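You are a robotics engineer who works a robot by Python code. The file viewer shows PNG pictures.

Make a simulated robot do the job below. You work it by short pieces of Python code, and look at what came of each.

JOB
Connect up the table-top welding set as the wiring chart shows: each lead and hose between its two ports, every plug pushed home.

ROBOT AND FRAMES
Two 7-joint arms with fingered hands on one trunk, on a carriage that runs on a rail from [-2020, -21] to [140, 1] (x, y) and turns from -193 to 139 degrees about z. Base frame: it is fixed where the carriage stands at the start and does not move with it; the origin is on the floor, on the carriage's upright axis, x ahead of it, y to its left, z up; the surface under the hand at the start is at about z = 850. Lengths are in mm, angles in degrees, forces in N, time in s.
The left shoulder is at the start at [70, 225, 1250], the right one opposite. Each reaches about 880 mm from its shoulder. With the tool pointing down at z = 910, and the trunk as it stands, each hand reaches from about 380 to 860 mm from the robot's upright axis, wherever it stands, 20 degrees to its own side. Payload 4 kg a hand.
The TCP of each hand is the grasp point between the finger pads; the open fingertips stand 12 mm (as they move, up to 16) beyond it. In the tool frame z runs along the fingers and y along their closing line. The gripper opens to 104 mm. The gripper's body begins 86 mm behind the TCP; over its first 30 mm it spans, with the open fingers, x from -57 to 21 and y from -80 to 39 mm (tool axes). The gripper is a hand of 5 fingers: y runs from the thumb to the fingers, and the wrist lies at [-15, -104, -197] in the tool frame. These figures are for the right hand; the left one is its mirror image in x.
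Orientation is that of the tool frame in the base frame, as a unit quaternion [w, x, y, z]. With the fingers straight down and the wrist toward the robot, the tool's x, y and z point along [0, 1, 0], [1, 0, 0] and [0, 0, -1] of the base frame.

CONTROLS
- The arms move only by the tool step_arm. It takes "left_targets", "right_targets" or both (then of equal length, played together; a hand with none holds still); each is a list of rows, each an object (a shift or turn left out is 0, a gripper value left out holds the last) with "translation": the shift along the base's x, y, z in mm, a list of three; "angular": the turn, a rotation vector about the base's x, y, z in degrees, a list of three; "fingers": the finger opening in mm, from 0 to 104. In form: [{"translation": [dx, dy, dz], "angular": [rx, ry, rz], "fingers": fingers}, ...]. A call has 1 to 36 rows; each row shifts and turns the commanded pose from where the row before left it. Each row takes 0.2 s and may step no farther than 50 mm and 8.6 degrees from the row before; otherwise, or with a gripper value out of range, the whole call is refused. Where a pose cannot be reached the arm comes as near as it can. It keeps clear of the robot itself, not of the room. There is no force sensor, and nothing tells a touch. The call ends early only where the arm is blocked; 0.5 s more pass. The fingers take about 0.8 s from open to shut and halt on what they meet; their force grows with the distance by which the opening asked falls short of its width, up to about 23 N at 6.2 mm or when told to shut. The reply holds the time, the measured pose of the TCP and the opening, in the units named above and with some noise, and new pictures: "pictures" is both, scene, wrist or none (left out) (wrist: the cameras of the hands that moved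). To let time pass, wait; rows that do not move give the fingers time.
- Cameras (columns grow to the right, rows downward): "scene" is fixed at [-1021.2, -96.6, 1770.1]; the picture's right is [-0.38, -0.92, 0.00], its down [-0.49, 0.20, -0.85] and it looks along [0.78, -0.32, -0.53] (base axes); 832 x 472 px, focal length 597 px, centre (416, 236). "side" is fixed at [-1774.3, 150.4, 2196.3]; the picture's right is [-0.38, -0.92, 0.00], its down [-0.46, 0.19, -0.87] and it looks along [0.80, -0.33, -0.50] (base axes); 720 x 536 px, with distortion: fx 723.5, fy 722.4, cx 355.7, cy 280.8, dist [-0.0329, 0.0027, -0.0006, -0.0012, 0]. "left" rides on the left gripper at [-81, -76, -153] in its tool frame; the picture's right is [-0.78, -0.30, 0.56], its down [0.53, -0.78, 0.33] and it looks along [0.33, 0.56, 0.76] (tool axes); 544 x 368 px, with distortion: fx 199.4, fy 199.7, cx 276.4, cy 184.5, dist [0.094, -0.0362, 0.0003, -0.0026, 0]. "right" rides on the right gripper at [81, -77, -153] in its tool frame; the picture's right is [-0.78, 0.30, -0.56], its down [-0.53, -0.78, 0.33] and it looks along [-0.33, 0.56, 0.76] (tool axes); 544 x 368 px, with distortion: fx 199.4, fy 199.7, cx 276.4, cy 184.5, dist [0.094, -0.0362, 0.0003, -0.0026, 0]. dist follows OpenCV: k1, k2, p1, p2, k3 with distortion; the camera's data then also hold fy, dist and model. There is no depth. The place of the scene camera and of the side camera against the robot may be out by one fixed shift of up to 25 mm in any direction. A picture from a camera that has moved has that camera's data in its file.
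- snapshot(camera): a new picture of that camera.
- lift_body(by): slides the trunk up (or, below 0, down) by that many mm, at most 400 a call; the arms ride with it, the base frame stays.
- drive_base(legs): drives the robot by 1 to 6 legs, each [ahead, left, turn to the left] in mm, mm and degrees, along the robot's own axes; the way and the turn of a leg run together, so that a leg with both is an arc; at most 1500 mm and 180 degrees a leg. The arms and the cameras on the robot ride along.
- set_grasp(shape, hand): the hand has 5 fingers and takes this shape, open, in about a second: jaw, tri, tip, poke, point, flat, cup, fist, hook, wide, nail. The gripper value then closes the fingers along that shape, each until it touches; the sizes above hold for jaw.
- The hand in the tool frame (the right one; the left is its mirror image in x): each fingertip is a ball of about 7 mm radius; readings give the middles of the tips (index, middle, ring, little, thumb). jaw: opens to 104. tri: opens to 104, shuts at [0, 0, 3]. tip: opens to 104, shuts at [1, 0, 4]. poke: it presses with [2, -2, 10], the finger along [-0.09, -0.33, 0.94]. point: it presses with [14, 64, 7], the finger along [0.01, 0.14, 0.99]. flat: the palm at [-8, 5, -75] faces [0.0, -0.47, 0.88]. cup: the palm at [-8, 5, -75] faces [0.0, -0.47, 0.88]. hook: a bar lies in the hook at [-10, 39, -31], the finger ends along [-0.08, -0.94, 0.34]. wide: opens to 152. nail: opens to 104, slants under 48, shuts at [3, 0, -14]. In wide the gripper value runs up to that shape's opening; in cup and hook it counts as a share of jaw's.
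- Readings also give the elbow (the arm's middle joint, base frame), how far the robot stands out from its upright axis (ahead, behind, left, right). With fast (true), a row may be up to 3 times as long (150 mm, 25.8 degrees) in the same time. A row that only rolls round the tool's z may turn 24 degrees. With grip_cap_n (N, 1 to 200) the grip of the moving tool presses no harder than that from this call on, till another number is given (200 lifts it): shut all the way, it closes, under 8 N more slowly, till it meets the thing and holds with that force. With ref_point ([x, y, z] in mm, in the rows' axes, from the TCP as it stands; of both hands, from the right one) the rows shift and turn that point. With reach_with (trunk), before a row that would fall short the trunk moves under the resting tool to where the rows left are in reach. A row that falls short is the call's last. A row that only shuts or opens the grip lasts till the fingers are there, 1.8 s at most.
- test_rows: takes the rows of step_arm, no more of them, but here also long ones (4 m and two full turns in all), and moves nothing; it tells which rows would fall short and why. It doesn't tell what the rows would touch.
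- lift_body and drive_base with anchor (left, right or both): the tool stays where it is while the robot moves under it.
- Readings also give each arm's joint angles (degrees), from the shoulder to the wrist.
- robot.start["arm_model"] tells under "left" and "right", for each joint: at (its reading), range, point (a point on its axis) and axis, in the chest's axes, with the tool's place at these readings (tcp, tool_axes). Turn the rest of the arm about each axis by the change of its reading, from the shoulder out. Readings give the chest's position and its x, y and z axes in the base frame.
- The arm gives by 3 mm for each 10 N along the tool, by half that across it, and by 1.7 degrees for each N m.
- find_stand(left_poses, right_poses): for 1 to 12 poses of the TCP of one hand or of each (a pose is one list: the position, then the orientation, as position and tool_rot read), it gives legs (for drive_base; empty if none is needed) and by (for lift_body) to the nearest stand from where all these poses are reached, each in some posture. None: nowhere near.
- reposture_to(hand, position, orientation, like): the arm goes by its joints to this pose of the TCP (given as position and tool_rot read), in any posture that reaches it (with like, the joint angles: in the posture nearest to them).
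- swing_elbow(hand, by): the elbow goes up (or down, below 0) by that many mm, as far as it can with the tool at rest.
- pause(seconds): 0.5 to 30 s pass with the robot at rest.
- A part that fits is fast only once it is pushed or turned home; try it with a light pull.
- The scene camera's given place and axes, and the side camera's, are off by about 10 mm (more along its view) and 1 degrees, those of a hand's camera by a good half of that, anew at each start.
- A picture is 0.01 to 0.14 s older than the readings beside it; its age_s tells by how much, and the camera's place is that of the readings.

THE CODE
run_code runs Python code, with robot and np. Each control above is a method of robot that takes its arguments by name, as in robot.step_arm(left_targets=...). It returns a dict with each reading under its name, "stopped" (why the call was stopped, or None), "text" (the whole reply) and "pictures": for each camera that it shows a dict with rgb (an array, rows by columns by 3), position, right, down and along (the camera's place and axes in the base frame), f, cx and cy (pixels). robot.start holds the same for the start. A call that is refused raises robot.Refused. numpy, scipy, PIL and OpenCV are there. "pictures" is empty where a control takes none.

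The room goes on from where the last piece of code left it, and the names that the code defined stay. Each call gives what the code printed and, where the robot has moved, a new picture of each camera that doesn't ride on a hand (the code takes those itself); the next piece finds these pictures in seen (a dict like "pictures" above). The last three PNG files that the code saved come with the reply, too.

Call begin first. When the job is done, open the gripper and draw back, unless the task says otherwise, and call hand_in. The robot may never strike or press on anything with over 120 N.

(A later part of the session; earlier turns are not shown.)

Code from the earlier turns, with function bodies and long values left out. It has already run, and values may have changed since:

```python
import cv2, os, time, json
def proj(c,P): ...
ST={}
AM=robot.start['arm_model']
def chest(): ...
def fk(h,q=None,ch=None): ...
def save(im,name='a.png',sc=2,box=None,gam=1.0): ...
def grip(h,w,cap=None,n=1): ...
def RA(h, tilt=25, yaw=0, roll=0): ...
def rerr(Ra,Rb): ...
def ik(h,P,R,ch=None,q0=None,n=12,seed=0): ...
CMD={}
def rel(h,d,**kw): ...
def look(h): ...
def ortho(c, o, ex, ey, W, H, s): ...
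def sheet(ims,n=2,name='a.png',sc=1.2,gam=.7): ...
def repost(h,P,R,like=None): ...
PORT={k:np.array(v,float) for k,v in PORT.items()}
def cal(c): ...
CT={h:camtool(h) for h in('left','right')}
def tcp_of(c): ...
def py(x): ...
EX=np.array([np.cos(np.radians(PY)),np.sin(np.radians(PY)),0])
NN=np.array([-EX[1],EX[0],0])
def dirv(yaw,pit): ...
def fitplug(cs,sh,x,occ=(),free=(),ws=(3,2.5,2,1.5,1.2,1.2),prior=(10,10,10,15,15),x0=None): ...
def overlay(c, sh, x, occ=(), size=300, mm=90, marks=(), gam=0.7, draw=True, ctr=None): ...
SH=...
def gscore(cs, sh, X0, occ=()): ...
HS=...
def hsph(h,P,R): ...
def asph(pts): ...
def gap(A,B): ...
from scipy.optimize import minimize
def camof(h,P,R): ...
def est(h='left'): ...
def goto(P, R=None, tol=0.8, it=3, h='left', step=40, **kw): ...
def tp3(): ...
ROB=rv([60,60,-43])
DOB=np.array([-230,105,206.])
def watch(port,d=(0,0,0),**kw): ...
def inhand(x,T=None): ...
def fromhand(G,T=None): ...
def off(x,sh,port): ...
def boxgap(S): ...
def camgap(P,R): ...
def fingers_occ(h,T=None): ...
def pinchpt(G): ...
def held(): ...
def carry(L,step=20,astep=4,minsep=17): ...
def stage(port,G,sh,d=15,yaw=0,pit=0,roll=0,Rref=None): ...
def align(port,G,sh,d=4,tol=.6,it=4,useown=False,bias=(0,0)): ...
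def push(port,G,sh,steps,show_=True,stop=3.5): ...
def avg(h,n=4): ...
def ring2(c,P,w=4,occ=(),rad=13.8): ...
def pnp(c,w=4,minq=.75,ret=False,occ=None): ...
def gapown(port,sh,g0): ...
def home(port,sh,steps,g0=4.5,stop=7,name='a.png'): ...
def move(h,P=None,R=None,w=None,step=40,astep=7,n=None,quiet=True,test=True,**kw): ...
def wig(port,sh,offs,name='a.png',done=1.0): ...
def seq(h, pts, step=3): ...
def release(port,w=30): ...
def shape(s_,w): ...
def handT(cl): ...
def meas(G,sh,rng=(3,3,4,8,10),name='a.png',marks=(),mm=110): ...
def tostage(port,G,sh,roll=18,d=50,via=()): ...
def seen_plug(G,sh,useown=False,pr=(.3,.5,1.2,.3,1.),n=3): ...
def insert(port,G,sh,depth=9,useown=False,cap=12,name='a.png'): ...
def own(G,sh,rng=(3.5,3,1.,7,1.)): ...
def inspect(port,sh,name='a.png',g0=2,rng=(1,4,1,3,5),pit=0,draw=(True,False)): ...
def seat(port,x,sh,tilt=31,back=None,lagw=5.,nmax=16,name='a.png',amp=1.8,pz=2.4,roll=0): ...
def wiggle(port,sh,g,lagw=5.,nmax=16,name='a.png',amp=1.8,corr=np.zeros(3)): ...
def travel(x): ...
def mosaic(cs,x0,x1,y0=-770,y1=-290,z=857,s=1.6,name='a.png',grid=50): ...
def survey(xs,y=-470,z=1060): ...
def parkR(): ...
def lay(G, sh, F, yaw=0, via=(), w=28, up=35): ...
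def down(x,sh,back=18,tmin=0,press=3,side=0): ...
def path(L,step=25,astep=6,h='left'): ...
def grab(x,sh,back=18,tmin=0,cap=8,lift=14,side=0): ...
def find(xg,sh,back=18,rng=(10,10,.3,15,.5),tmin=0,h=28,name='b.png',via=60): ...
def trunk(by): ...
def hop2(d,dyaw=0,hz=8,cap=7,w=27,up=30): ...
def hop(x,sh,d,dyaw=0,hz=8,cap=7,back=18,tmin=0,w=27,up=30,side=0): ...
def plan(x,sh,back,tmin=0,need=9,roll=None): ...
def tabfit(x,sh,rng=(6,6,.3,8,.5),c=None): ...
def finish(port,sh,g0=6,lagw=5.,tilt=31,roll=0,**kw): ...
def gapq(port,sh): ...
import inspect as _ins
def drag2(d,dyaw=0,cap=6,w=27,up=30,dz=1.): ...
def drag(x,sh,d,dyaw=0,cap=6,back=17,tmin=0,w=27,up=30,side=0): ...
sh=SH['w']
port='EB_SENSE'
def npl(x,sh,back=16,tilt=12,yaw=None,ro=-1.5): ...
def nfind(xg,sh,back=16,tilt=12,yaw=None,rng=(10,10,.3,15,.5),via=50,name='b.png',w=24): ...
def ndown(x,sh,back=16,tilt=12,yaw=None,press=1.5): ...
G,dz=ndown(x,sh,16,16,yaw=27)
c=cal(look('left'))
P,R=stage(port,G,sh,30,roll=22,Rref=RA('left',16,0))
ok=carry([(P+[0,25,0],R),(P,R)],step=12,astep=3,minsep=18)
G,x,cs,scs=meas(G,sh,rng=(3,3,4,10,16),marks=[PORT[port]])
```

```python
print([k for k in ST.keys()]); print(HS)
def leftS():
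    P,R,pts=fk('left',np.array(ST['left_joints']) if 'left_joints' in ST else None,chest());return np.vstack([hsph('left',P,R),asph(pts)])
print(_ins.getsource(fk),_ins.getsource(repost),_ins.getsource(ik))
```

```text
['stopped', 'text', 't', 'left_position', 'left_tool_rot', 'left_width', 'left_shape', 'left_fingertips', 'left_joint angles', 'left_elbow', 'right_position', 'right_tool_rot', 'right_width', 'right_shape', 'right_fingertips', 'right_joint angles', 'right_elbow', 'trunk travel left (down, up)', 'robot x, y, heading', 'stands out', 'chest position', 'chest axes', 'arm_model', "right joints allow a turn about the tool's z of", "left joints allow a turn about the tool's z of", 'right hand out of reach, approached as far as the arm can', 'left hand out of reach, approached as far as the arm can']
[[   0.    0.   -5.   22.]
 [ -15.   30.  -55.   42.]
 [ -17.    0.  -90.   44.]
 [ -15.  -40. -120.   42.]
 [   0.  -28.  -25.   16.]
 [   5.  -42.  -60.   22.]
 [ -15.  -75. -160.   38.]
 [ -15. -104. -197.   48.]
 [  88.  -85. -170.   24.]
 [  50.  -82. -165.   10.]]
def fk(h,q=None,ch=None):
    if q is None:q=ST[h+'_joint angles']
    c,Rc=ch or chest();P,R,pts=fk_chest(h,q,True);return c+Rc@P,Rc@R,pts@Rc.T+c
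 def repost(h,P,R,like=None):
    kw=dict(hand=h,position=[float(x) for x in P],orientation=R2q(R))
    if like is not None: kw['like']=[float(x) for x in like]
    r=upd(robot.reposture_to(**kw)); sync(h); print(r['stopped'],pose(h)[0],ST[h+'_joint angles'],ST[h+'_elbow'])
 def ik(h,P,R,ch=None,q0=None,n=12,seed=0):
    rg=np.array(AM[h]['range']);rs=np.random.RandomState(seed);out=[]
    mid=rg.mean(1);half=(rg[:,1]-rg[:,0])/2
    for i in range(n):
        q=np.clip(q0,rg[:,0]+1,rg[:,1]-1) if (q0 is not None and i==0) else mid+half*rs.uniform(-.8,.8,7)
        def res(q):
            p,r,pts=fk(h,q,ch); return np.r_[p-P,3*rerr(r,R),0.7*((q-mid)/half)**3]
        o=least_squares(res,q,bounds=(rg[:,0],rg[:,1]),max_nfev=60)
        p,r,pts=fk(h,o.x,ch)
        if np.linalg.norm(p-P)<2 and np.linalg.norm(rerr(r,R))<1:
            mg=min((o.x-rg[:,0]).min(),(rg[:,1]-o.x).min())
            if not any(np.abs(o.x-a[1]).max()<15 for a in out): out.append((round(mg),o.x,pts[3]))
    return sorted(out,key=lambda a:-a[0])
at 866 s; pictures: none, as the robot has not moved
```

```python
def leftS():
    P,R,pts=fk('left');return np.vstack([hsph('left',P,R),asph(pts)])
def viewopt(T,az0=(68,76),el0=(22,32),n=6,Sl=None,seed=0):
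    Sl=leftS() if Sl is None else Sl;ch=chest();rg=np.array(AM['right']['range']);mid=rg.mean(1);half=(rg[:,1]-rg[:,0])/2;q0=np.array(ST['right_joint angles'],float)
    def cost(q,det=False):
        P,R,pts=fk('right',q,ch);S=np.vstack([hsph('right',P,R),asph(pts)]);cp,cr=camof('right',P,R)
        d=cp-T;dist=np.linalg.norm(d);az=np.degrees(np.arctan2(-d[0],d[1]));el=np.degrees(np.arcsin(d[2]/dist))
        v=(T-cp)@cr;v2=(T+[0,0,1]-cp)@cr;pj=lambda v:np.array([276+212*v[0]/max(v[2],20),184+212*v[1]/max(v[2],20)]);uv=pj(v);mmpx=1/np.linalg.norm(pj(v2)-uv)
        h=lambda x:max(0,x)
        pen=h(925-(S[:,2]-S[:,3]).min())+h(28-boxgap(S))+h(30-gap(S,Sl))+h(uv[0]-200)+h(60-uv[0])+h(50-uv[1])+h(uv[1]-310)+3*(h(az0[0]-az)+h(az-az0[1])+h(el-el0[1])+h(el0[0]-el))+np.maximum(0,np.abs(q-mid)-half+15).sum()+h(-v[2])
        if det: return dict(D=P-T,dist=round(dist),mmpx=round(mmpx,2),az=round(az),el=round(el),uv=uv,pen=round(pen,1),q=q,elbow=pts[3],R=R,box=round(boxgap(S)),gl=round(gap(S,Sl)))
        return min(mmpx,4)*30+pen+.03*np.abs(q-q0).sum()
    rs=np.random.RandomState(seed);out=[]
    for i in range(n):
        o=minimize(cost,q0+(rs.normal(0,12,7) if i else 0),method='Nelder-Mead',options=dict(maxfev=1500,initial_simplex=None,xatol=.2,fatol=.05,adaptive=True));out.append((o.fun,cost(o.x,True)))
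    return sorted(out,key=lambda a:a[0])
import time as _t;t0=_t.time()
Sl=leftS();Sl2=Sl.copy();Sl2[:,1]-=38
VO=viewopt(PORT[port]+NN*8,Sl=np.vstack([Sl,Sl2]))
print(ST['right_joint angles'],_t.time()-t0)
for f_,d in VO[:4]: print(round(f_,1),{k:v for k,v in d.items() if k!='R'},np.linalg.norm(rerr(d['R'],ROB)))
```

```text
[64.0, 3.7, -78.9, 75.0, -81.8, -19.5, 63.0] 1.909416675567627
32.9 {'D': array([-249.7,  -22.7,  216.5]), 'dist': 395, 'mmpx': np.float64(0.93), 'az': 68, 'el': 24, 'uv': array([60., 50.]), 'pen': np.float64(1.0), 'q': array([ 87.8,   0.1, -99. ,  55.4, -77.8, -12.1, 115.7]), 'elbow': array([ -92.7, -404.8, 1179.4]), 'box': 29, 'gl': 140} 27.473676124518246
33.9 {'D': array([-262.4,  -18.2,  240. ]), 'dist': 423, 'mmpx': np.float64(1.02), 'az': 68, 'el': 26, 'uv': array([60.4, 50. ]), 'pen': np.float64(0.0), 'q': array([ 85.8,   3.4, -88.3,  59.6, -37.3,  -2.8,  66.4]), 'elbow': array([-112. , -404.5, 1171.5]), 'box': 54, 'gl': 157} 28.05192103915365
36.7 {'D': array([-155.2,   95.6,  227.9]), 'dist': 373, 'mmpx': np.float64(1.09), 'az': 68, 'el': 22, 'uv': array([141. ,  50.1]), 'pen': np.float64(0.0), 'q': array([ 100.5,   -7.9, -121.9,   65.5,  -88.6,  -26.5,   81.5]), 'elbow': array([ -48.1, -396.8, 1246. ]), 'box': 103, 'gl': 46} 45.241377646959066
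38.2 {'D': array([-222.3,   64.7,  250.5]), 'dist': 428, 'mmpx': np.float64(1.19), 'az': 68, 'el': 22, 'uv': array([137.,  50.]), 'pen': np.float64(0.1), 'q': array([ 91.4,   5.9, -99.9,  74. , -84.8,  -9.9,  79. ]), 'elbow': array([-127.3, -404.7, 1200.4]), 'box': 94, 'gl': 107} 27.031061567262146
at 866 s; pictures: none, as the robot has not moved
```

```python
t0=_t.time()
VO=viewopt(PORT[port]+NN*8,Sl=np.vstack([Sl,Sl2]),n=60,seed=1,az0=(68,76),el0=(22,34))
print(_t.time()-t0)
for f_,d in VO[:6]: print(round(f_,1),{k:v for k,v in d.items() if k!='R'},round(np.linalg.norm(rerr(d['R'],ROB))))
cp,cr=camof('right',*CMD['right']);print(cp-PORT[port])
```

```text
16.76791024208069
28.9 {'D': array([-146.2,   75.3,  237.6]), 'dist': 345, 'mmpx': np.float64(0.74), 'az': 68, 'el': 22, 'uv': array([60. , 50.1]), 'pen': np.float64(0.8), 'q': array([  91.2,   -8.8, -110.8,   52.5, -119.2,  -30.5,  118.5]), 'elbow': array([ -41.4, -399.4, 1195.5]), 'box': 91, 'gl': 43} 31
31.4 {'D': array([-272. ,   41.2,  266.5]), 'dist': 453, 'mmpx': np.float64(0.96), 'az': 68, 'el': 22, 'uv': array([60.1, 50.7]), 'pen': np.float64(0.0), 'q': array([ 70.5,   9.2, -66.8,  74.6, -59.8,   7.7,  50.3]), 'elbow': array([-147.8, -385.8, 1090. ]), 'box': 94, 'gl': 170} 13
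31.5 {'D': array([-256.3,  -10.6,  223.8]), 'dist': 406, 'mmpx': np.float64(0.93), 'az': 68, 'el': 22, 'uv': array([62.8, 50. ]), 'pen': np.float64(0.0), 'q': array([ 83.7,   3.4, -91.5,  59.8, -90.2, -10.2, 115.9]), 'elbow': array([-112.1, -403.3, 1157.8]), 'box': 38, 'gl': 145} 23
31.6 {'D': array([-277. ,   -3.9,  231.7]), 'dist': 428, 'mmpx': np.float64(0.97), 'az': 68, 'el': 22, 'uv': array([60., 50.]), 'pen': np.float64(0.0), 'q': array([ 75.7,   6.7, -76.1,  65.6, -62.8,  -1. ,  75.7]), 'elbow': array([-132.2, -394.9, 1116.1]), 'box': 47, 'gl': 167} 23
31.7 {'D': array([-268.3,   -3.9,  236.3]), 'dist': 424, 'mmpx': np.float64(0.96), 'az': 68, 'el': 23, 'uv': array([60.1, 50.2]), 'pen': np.float64(0.0), 'q': array([ 74.7,   5. , -73. ,  64.2, -89. ,   1.9,  97.9]), 'elbow': array([-122.1, -394.5, 1111.6]), 'box': 51, 'gl': 159} 22
31.8 {'D': array([-217.7,  -13.9,  233.5]), 'dist': 383, 'mmpx': np.float64(0.88), 'az': 68, 'el': 25, 'uv': array([60. , 55.7]), 'pen': np.float64(0.0), 'q': array([  94.3,   -5.5, -111.6,   49.9,  -94. ,  -19. ,  137. ]), 'elbow': array([ -60.7, -402. , 1213.7]), 'box': 47, 'gl': 113} 21
[-316.4  203.1   73.7]
at 866 s; pictures: none, as the robot has not moved
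```

```python
d=VO[0][1];DOB1,ROB1=DOB.copy(),ROB.copy();DOB2=d['D']+NN*8+[-8,0,0];ROB2=d['R']
def watch2(port,d=(0,0,0)): return move('right',PORT[port]+DOB2+d,ROB2,step=30,astep=6)
watch2(port);print(ST['right_joint angles'],held())
G=(np.array([-18.3,-1.,-10.5]),np.array([-1.,0,0.28])/np.hypot(1,.28))
G,x,cs,scs=meas(G,sh,rng=(3,3,4,8,12),marks=[PORT[port]]);print('stage off',off(x,sh,port),scs,'pinch',pinchpt(G),G,[c.get('nring') for c in cs])
```

```text
[89.4, -6.8, -107.1, 54.2, -124.3, -28.7, 119.7] 23.2
stage off [ -0.2  34.5  -6.7   2.9 -14.2] [0.6 0.5] pinch [  0.   -3.8 -20. ] (array([-17.8,  -1.2, -10.6]), array([-0.9,  0.1,  0.5])) [1, None]
at 868 s; pictures: scene, side, a.png
```

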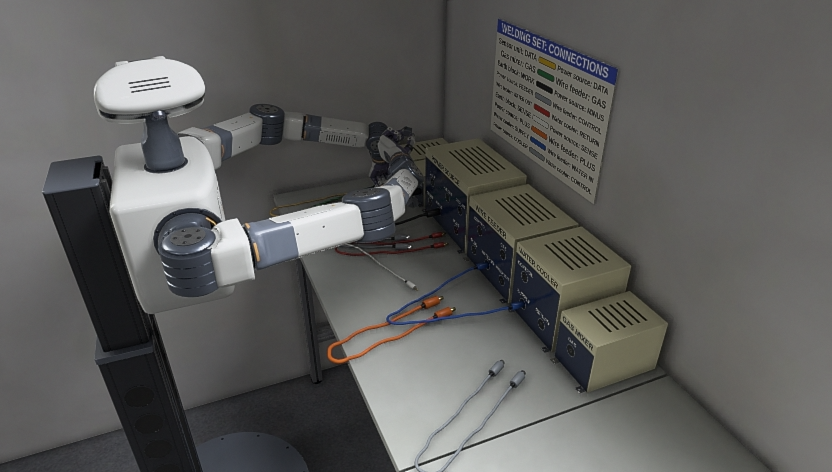

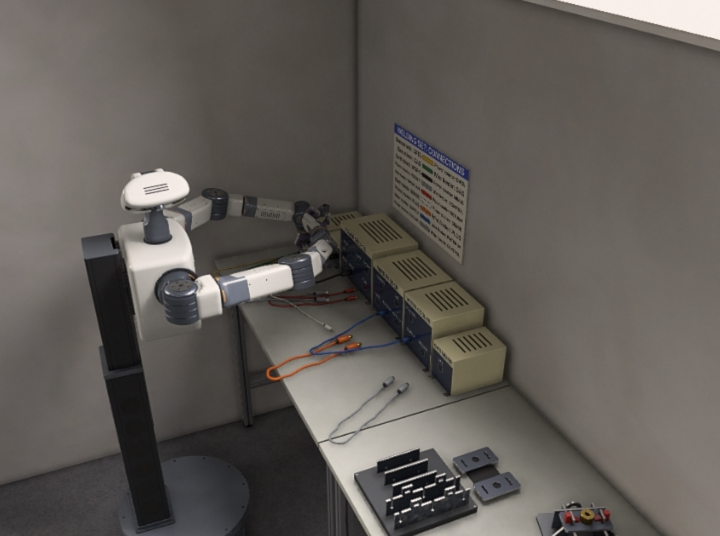

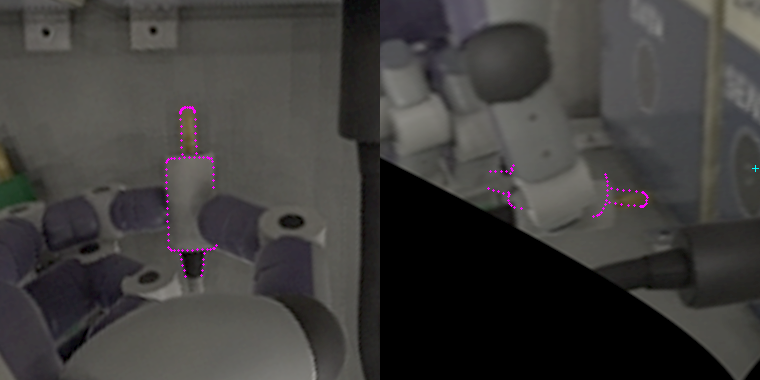

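```python
c=cs[1]
for p_ in PORT:
    uv=proj(c,PORT[p_])
    try: print(p_,np.round(uv).astype(int).ravel()[:2],ring2(c,PORT[p_],w=8)) if PORT[p_][0]>200 else None
    except Exception as e: print(p_,e)
save(c['rgb'],'a.png',2,gam=.6)
```

```text
SU_DATA [110  67] (array([109.7,  64.7]), 0.07470142841339111, array([-0.2, -2. ]))
EB_SENSE [59 59] (array([58.8, 56.7]), 0.15557557344436646, array([ 0. , -2.6]))
EB_WORK [16 55] None
PS_SENSE [-26  72] None
PS_MINUS [3843 1107] None
PS_DATA [ 12 149] None
PS_FEEDER [3963 -389] None
PS_COOLER [-9102  4230] None
PS_PLUS [-3565   127] None
at 868 s; pictures: a.png
```

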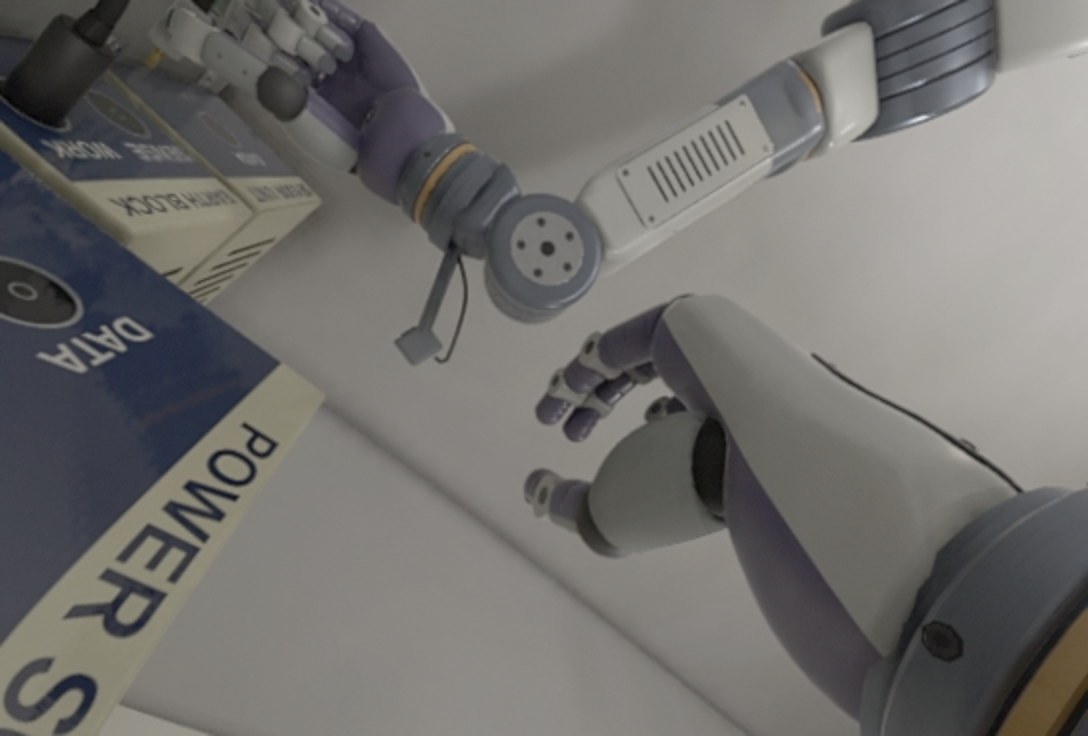

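```python
src=_ins.getsource(pnp).replace("if dist<300:","if dist<(300 if c['hand']=='left' else 420):")
exec(src)
G,x,cs,scs=meas(G,sh,rng=(2,2,3,6,8),marks=[PORT[port]],name=None);print('off',off(x,sh,port),scs,'pinch',pinchpt(G),G,[c.get('nring') for c in cs])
def restage(port,G,sh,d=22,roll=0,rng=(2,2,3,6,8),name='a.png',pit=0):
    P,R=stage(port,G,sh,d,roll=roll,pit=pit);gs=[round(camgap(P-NN*k,R),1) for k in(0,d,d+9)];print('gaps',gs,'tilt',round(np.degrees(np.arcsin(-R[1,2])),1));assert min(gs[:2])>7
    e=est()-CMD['left'][0];move('left',P-e,R,step=10,astep=3)
    G,x,cs,scs=meas(G,sh,rng=rng,marks=[PORT[port]],name=name,mm=100);print('off',off(x,sh,port),scs,'pinch',pinchpt(G),G[1].round(2).tolist(),[c.get('nring') for c in cs],round(held(),1))
    return G,x
G,x=restage(port,G,sh,18)
```

```text
off [ -0.6  34.5  -5.6   3.2 -16.6] [0.7 0.4] pinch [  0.   -5.3 -22.6] (array([-18.4,  -2.1, -12. ]), array([-0.9,  0.2,  0.5])) [1, 1]
gaps [np.float64(50.0), np.float64(32.0), np.float64(23.0)] tilt 29.8
off [-0.4 15.1  1.9 -1.9 16.5] [0.7 0.7] pinch [  0.   -1.2 -13.7] [-0.97, 0.01, 0.26] [3, 1] 23.2
at 871 s; pictures: scene, side, a.png
```

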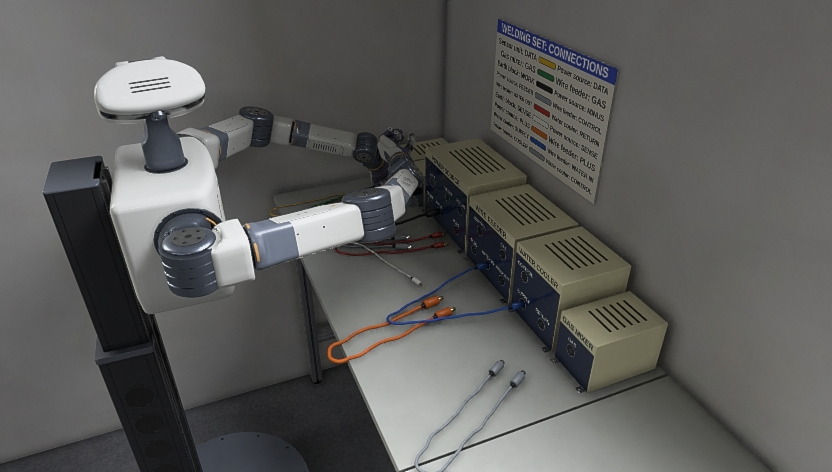

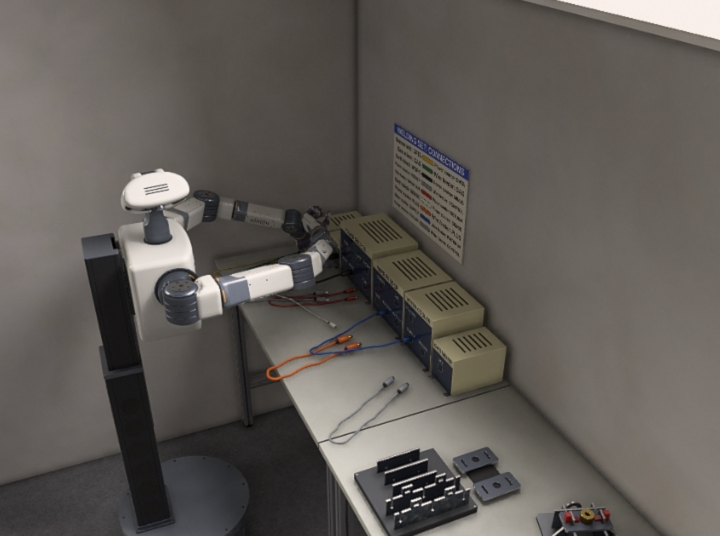

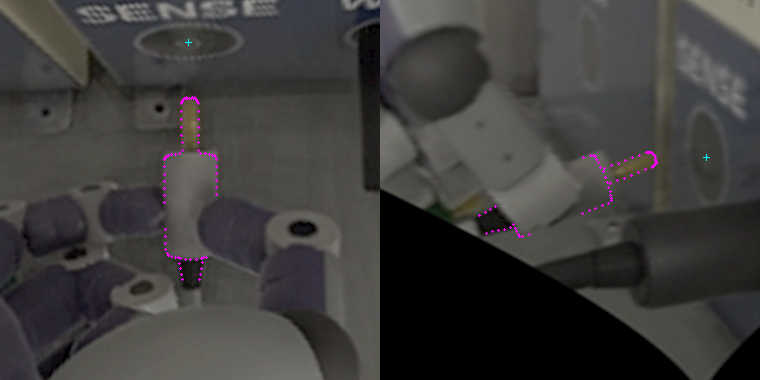

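```python
def meas2(G,sh,ry=7,rp=12,name='a.png',marks=(),mm=100,pp=None):
    cs=[pnp(avg('left',2)),pnp(avg('right',3))];T=handT(cs[0]);occ=fingers_occ('left',T)
    tp=np.array(ST['left_fingertips']);mid=(tp[0]+tp[4])/2
    if ST['left_shape']=='tri': mid=((tp[0]+tp[1])/2+tp[4])/2
    b=(G[0]-mid)@G[1];x0=fromhand(G,T);Q=T[0]+T[1]@mid;rs=np.random.RandomState(0);X0=[]
    for i in range(5000):
        y_,p_=x0[3]+rs.uniform(-ry,ry),x0[4]+rs.uniform(-rp,rp)
        X0.append(np.r_[Q+T[1]@np.array([0,rs.uniform(-1.5,1.5),rs.uniform(-2.2,2.2)])+dirv(y_,p_)*(b+rs.uniform(-2.5,2.5)),y_,p_])
    X0=np.array(X0);s_=gscore(cs,sh,X0,occ);best_=None
    for i in np.argsort(-s_)[:5]:
        x,_,scs=fitplug(cs,sh,X0[i],occ,ws=(1.5,1.2,1.2),prior=(1,1.5,1,2,2))
        if best_ is None or scs.sum()>best_[1].sum(): best_=(x,scs)
    x,scs=best_
    if name: sheet([overlay(c,sh,x,occ,380,mm,marks,gam=.6) for c in cs],2,name,1,gam=1)
    return inhand(x,T),x,cs,scs
def restage(port,G,sh,d=18,roll=0,name='a.png',pit=0,**kw):
    P,R=stage(port,G,sh,d,roll=roll,pit=pit);gs=[round(camgap(P-NN*k,R),1) for k in(0,d,d+9)];print('gaps',gs,'tilt',round(np.degrees(np.arcsin(-R[1,2])),1));assert min(gs[:2])>7
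    e=est()-CMD['left'][0];move('left',P-e,R,step=10,astep=3)
    G,x,cs,scs=meas2(G,sh,marks=[PORT[port]],name=name,**kw);print('off',off(x,sh,port),scs,'pinch',pinchpt(G),G[1].round(2).tolist(),[c.get('nring') for c in cs],round(held(),1))
    return G,x
G,x=restage(port,G,sh,12)
```

```text
gaps [np.float64(42.4), np.float64(30.4), np.float64(21.4)] tilt 15.3
off [-0.3 11.6  2.6  0.3  1.7] [0.6 0.7] pinch [  0.   -2.2 -14.4] [-0.97, 0.0, 0.23] [None, 1] 23.2
at 872 s; pictures: scene, side, a.png
```

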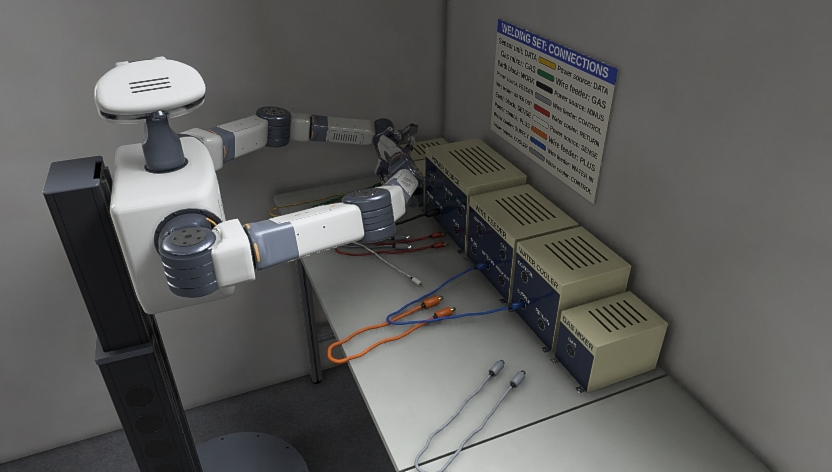

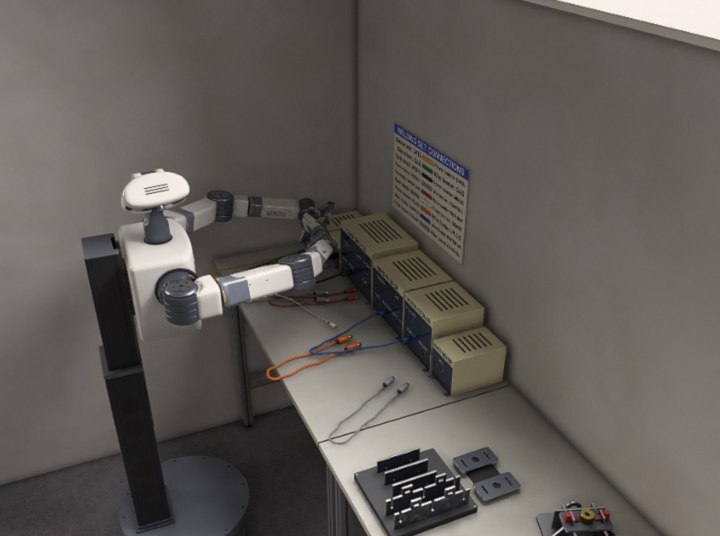

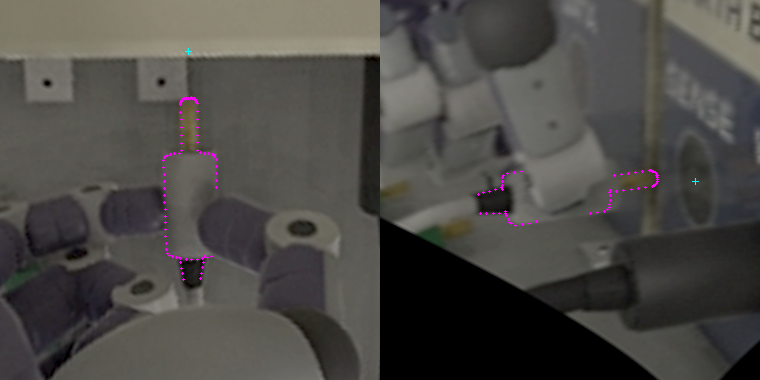

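```python
exec(_ins.getsource(insert).replace("def insert(","def insert2(").replace("watch(port,d=(0,0,-10))","None"))
r_=insert2(port,G,sh,depth=8,useown=True,cap=10);print(r_)
```

```text
off [ 1.4 10.4  0.3  0.4  0.3] by readings [ 0.7 10.3  0.8] [0.6 0.7] 23.2
 off [-0.6  2.6  0.2  0.3 -0. ] by readings [-0.9  2.6  0.3] [0.3 0.7] 23.2
 off [ 0.7  7.3 -1.1  0.3 -0.3] by readings [0.3 4.4 0.1] [0.5 0.7] 23.2
 off [-0.7  1.2  0.8  0.1 -0. ] by readings [-1.8  1.4  1.6] [0.2 0.8] 23.2
 off [ 0.1  4.2  0.1  0.4 -0.2] by readings [-0.5  3.9  1.5] [0.4 0.8] 23.2
  in 0.4 lag 0.6 apart 23.2;  in 2.7 lag 1.3 apart 23.2;  in 3.7 lag 2.8 apart 23.2;  in 7.0 lag 2.0 apart 23.7;  in 7.7 lag 2.3 apart 23.3;  in 6.9 lag 3.1 apart 22.7;  in 6.9 lag 3.6 apart 22.7;
(np.float64(6.928926096295885), np.float64(3.5710739037041144))
at 881 s; pictures: scene, side, a.png
```

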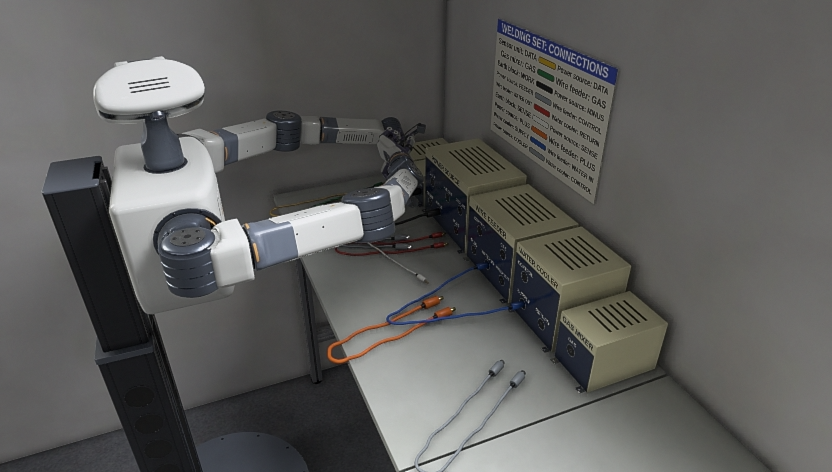

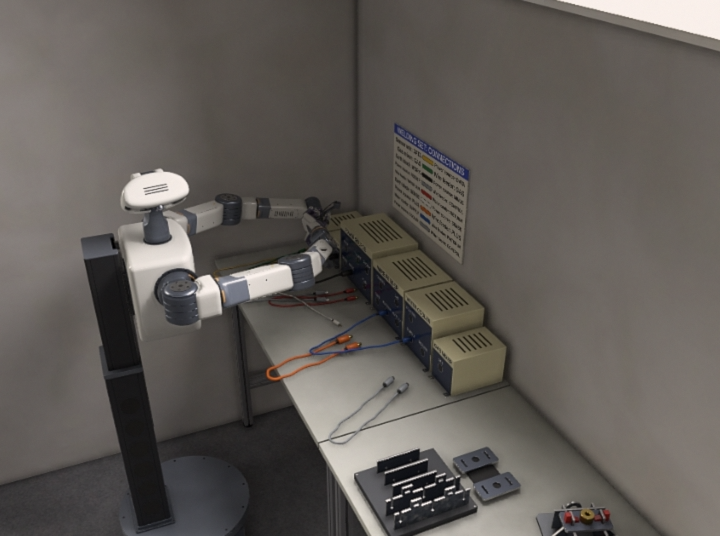

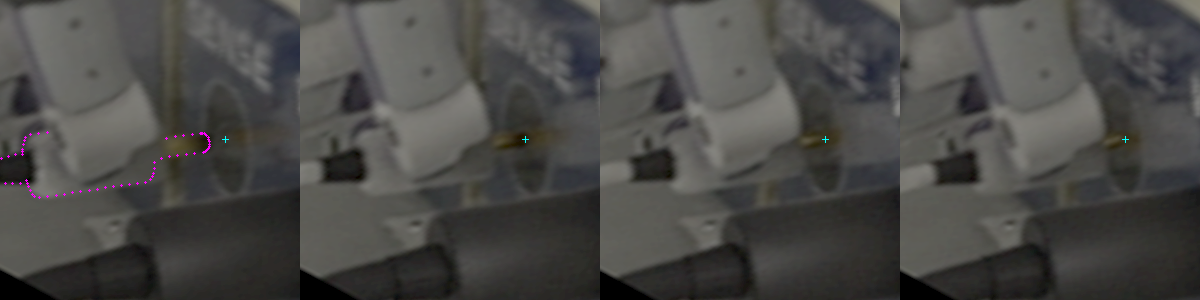

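```python
x=finish(port,sh,g0=6,roll=6,nmax=18)
```

```text
EB_SENSE gap 5.7 off [-0.3  5.7  0.1] [-0.7  2.1] [0.7 0.8]
gap,lag [(8.0, 2.3), (8.3, 4.2), (7.3, 4.8), (8.0, 3.8), (7.3, 5.3), (6.5, 5.4), (5.5, 4.1), (4.2, 4.4), (2.7, 4.5), (2.3, 4.6), (2.0, 4.8), (2.0, 4.8), (1.8, 4.2), (1.5, 4.5), (1.5, 5.0), (2.3, 5.2), (1.5, 5.6), (1.8, 5.0)] apart 22.3
seated False
at 908 s; pictures: scene, side, b.png
```

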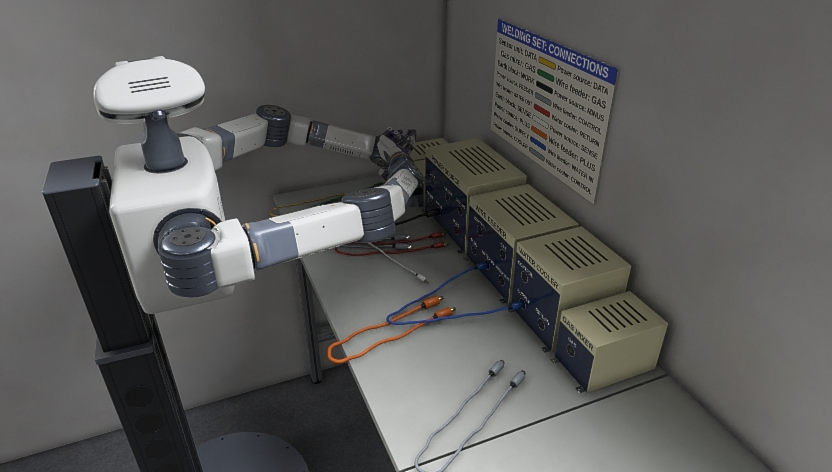

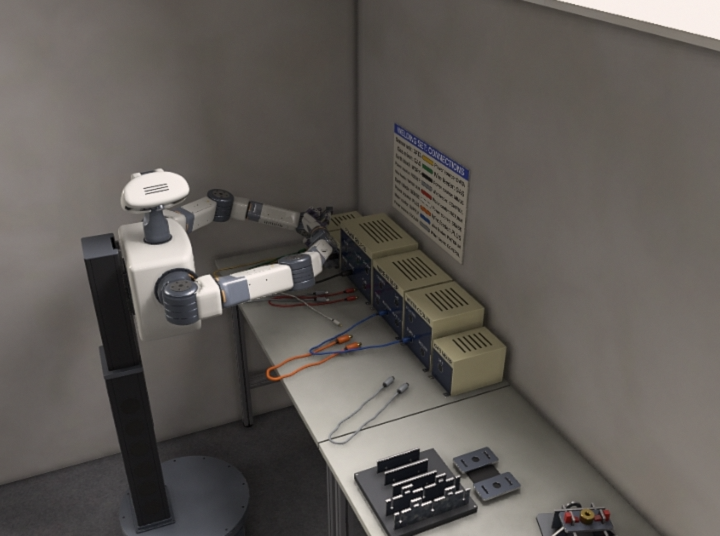

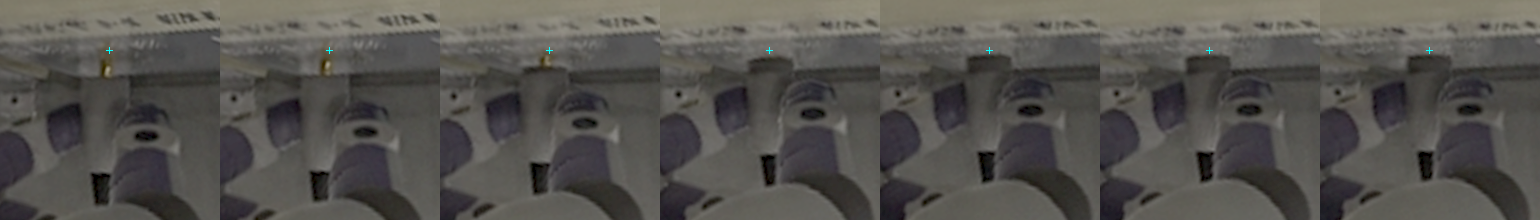

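```python
release(port,30);x=inspect(port,sh,g0=0)
```

```text
EB_SENSE gap 1.0 off [-0.5  1.   0.7] [-0.1  1.1] [0.7 0.8]
at 913 s; pictures: scene, side, a.png
```

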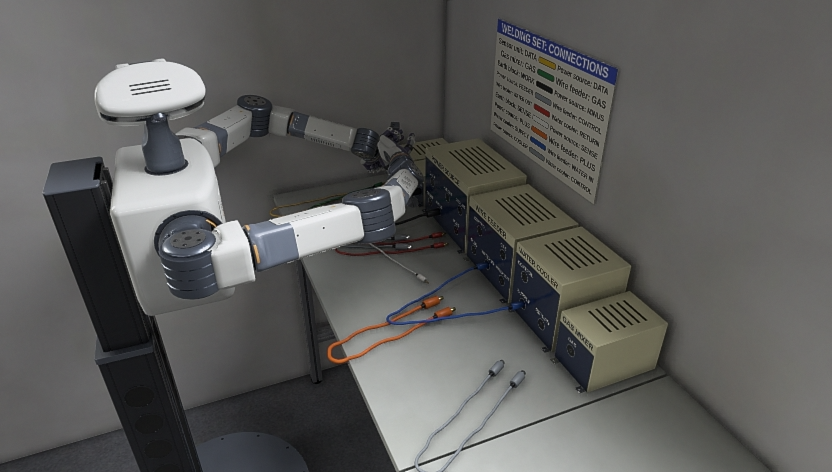

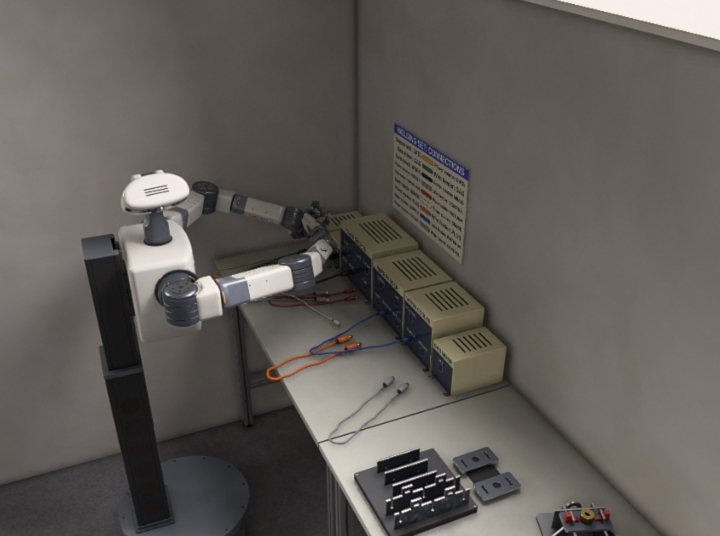

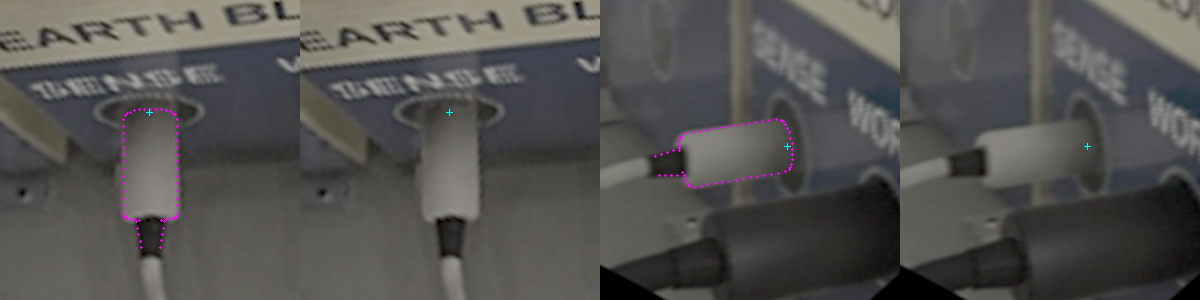

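```python
def slit(xc,zc=1045,roll=-8,tilt=36,dy=5,yaw=0):
    R=RA('left',tilt,yaw,roll);C=np.array([xc,py(xc)+dy,zc]);P=C-R@CT['left'][0];print('slit',P,round(camgap(P,R),1));assert camgap(P,R)>10 and P[2]>880
    move('left',P+[0,30,20],R,step=20);goto(P,R,step=15,it=2);return pnp(avg('left',8))
def slitim(c,port,size=400,mm=50,gam=.5,z=0):
    P=PORT[port];s=size/mm;im=ortho(c,P+EX*mm/2-NN*12+[0,0,z],-EX,NN,mm+1e-6,mm+1e-6,s);im=(255*(im/255.)**gam).astype(np.uint8)
    for g in(0,10,20,30): cv2.line(im,(0,int((12+g)*s)),(12,int((12+g)*s)),(255,255,0))
    return im
move('right',CMD['right'][0]+[-80,60,0]);
c=slit(540,zc=1050,roll=-12,tilt=40,dy=7)
print(c.get('nring'),proj(c,PORT['EB_SENSE']))
sheet([slitim(c,'EB_SENSE',500,60),slitim(c,'EB_WORK',500,60)],2,'a.png',1,gam=1)
```

```text
slit [ 650.8 -767.6  905.4] -3.5
Traceback (most recent call last):
  File "code129", line 9, in <module>
    c=slit(540,zc=1050,roll=-12,tilt=40,dy=7)
  File "code129", line 2, in slit
    R=RA('left',tilt,yaw,roll);C=np.array([xc,py(xc)+dy,zc]);P=C-R@CT['left'][0];print('slit',P,round(camgap(P,R),1));assert camgap(P,R)>10 and P[2]>880
                                                                                                                             ^^^^^^^^^^^^^^^^^^^^^^^^^^^
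AssertionError
at 914 s; pictures: scene, side
```

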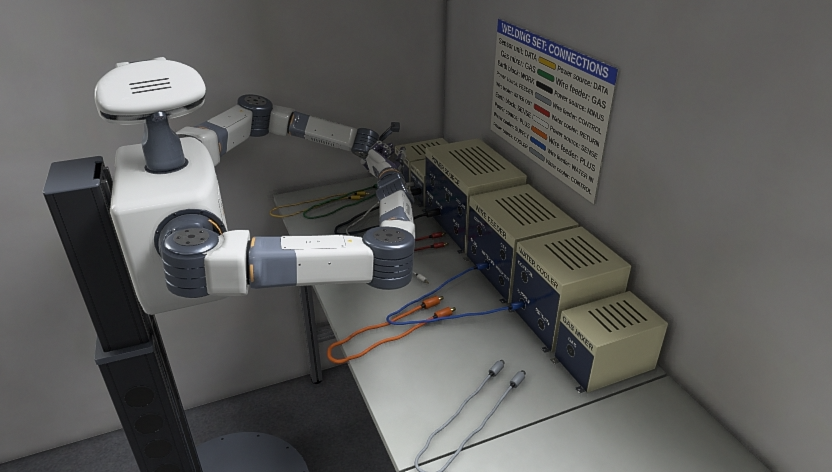

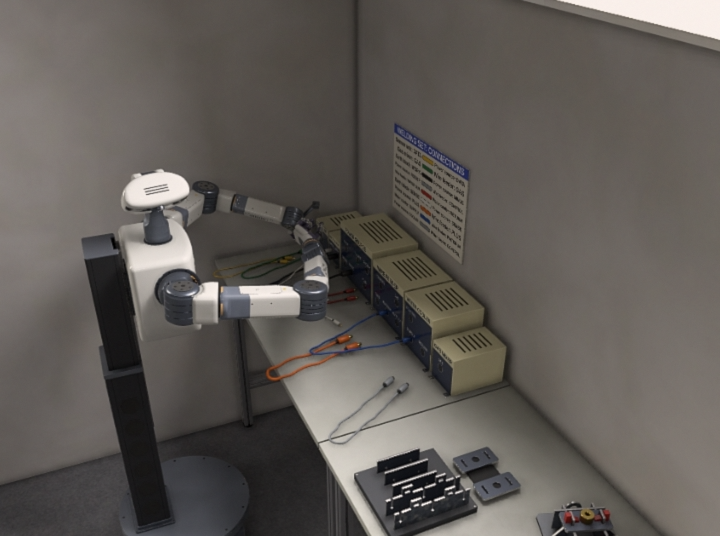

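```python
c=slit(540,zc=1045,roll=-14,tilt=12,dy=7)
print(c.get('nring'),proj(c,PORT['EB_SENSE']),c['position'])
sheet([slitim(c,'EB_SENSE',500,60),slitim(c,'EB_WORK',500,60)],2,'a.png',1,gam=1)
```

```text
slit [ 654.6 -686.8  909.1] 39.8
1 [405.3 318.8] [ 541.1 -735.5 1045.7]
at 917 s; pictures: scene, side, a.png
```

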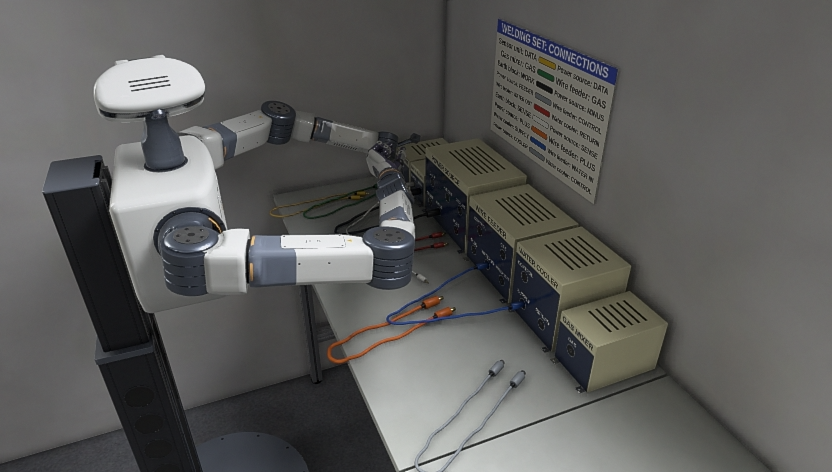

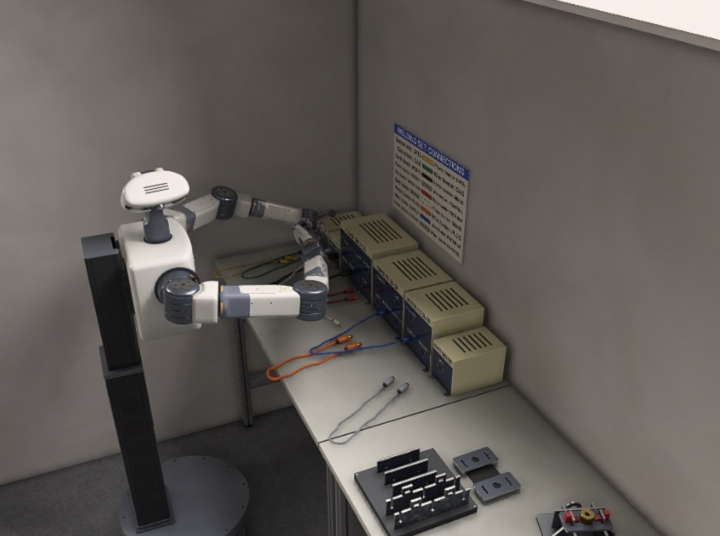

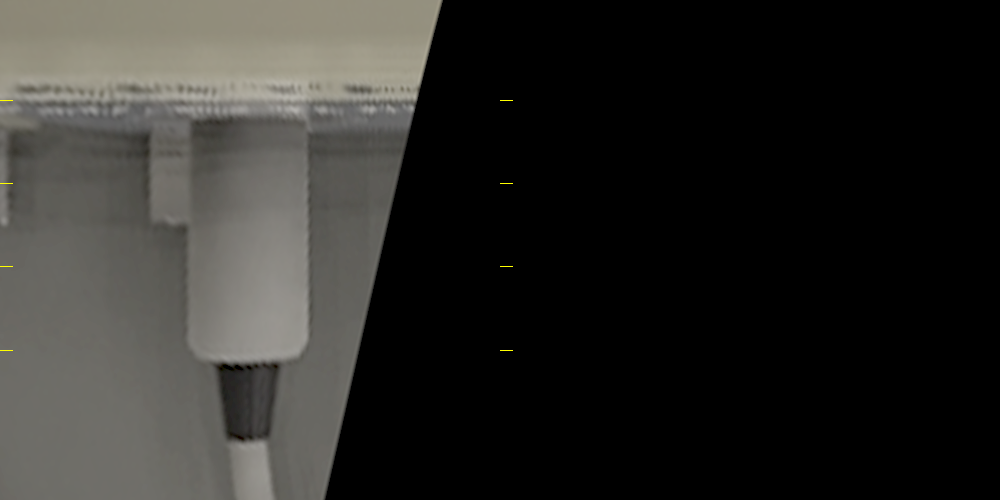

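```python
ims=[]
for xc,dy in((510,8),(562,8),(562,3)):
    c=slit(xc,zc=1050,roll=-2,tilt=12,dy=dy)
    ims.append(slitim(c,'EB_WORK' if xc<520 else 'EB_SENSE',480,60))
sheet(ims,3,'a.png',1,gam=1)
```

```text
slit [ 593.8 -686.2  893.3] 18.7
slit [ 645.8 -685.6  893.3] 53.8
slit [ 645.8 -690.6  893.3] 48.8
at 926 s; pictures: scene, side, a.png
```

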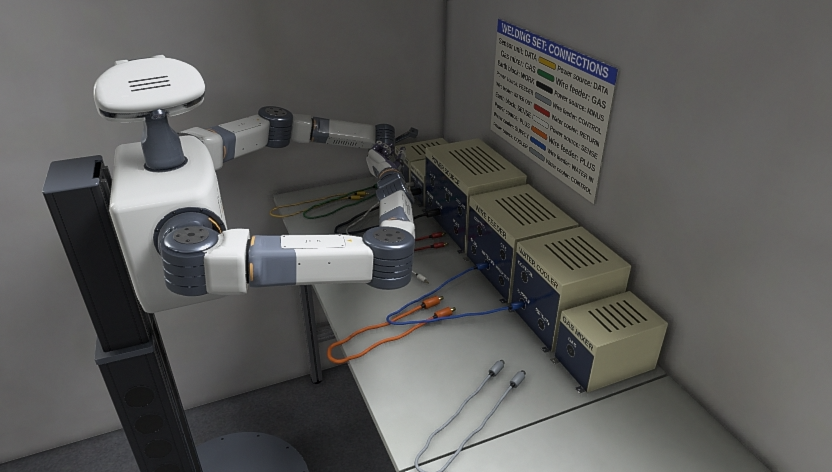

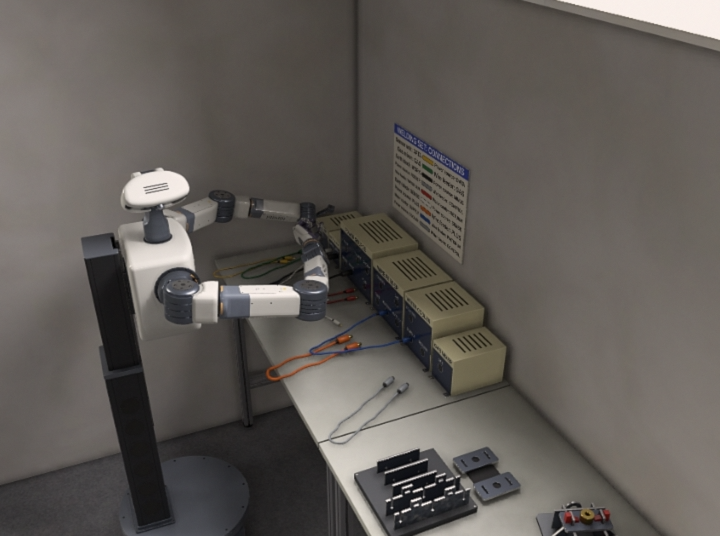

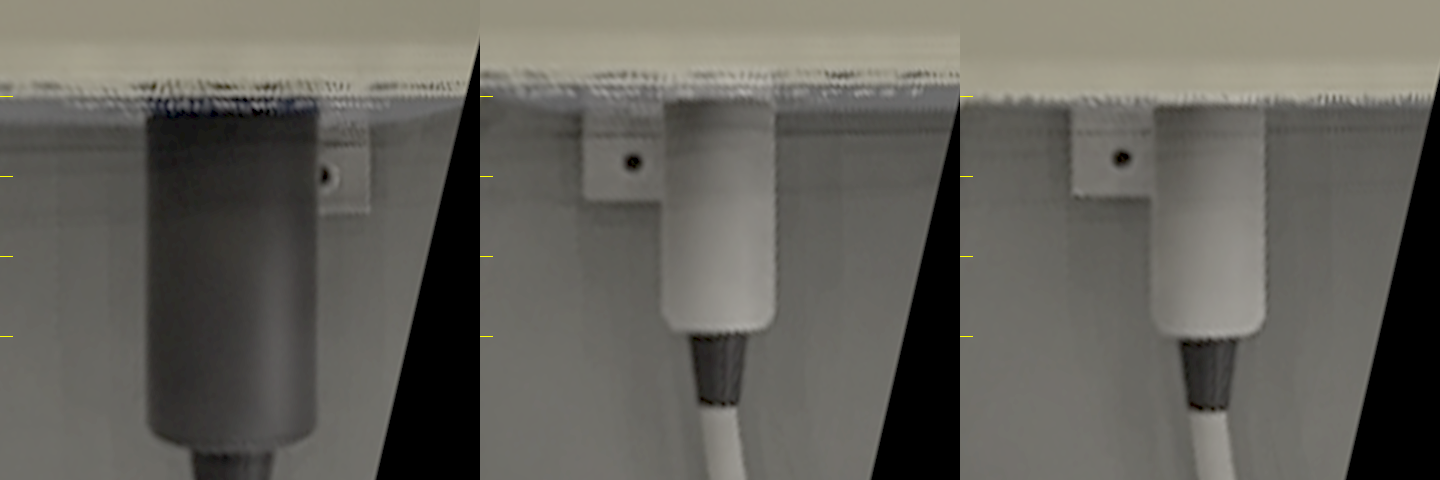

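```python
SH['w']=np.array([6.8,28.,2.1,13.6,3.6,2.4,8.]);sh=SH['w']
move('left',[630,-620,960],RA('left',15,-5,0))
move('right',[260,-580,1190],ROB)
travel(-150);parkR()
cs=survey([390,280],y=-500,z=1020)
mosaic(cs,40,500,s=2.,y1=-330)
```

```text
drive None [-141.8, 1.6, -91.4] [ 283.4 -578.  1079.1] [ -55.3 -564.6 1200.3]
at 939 s; pictures: scene, side, a.png
```

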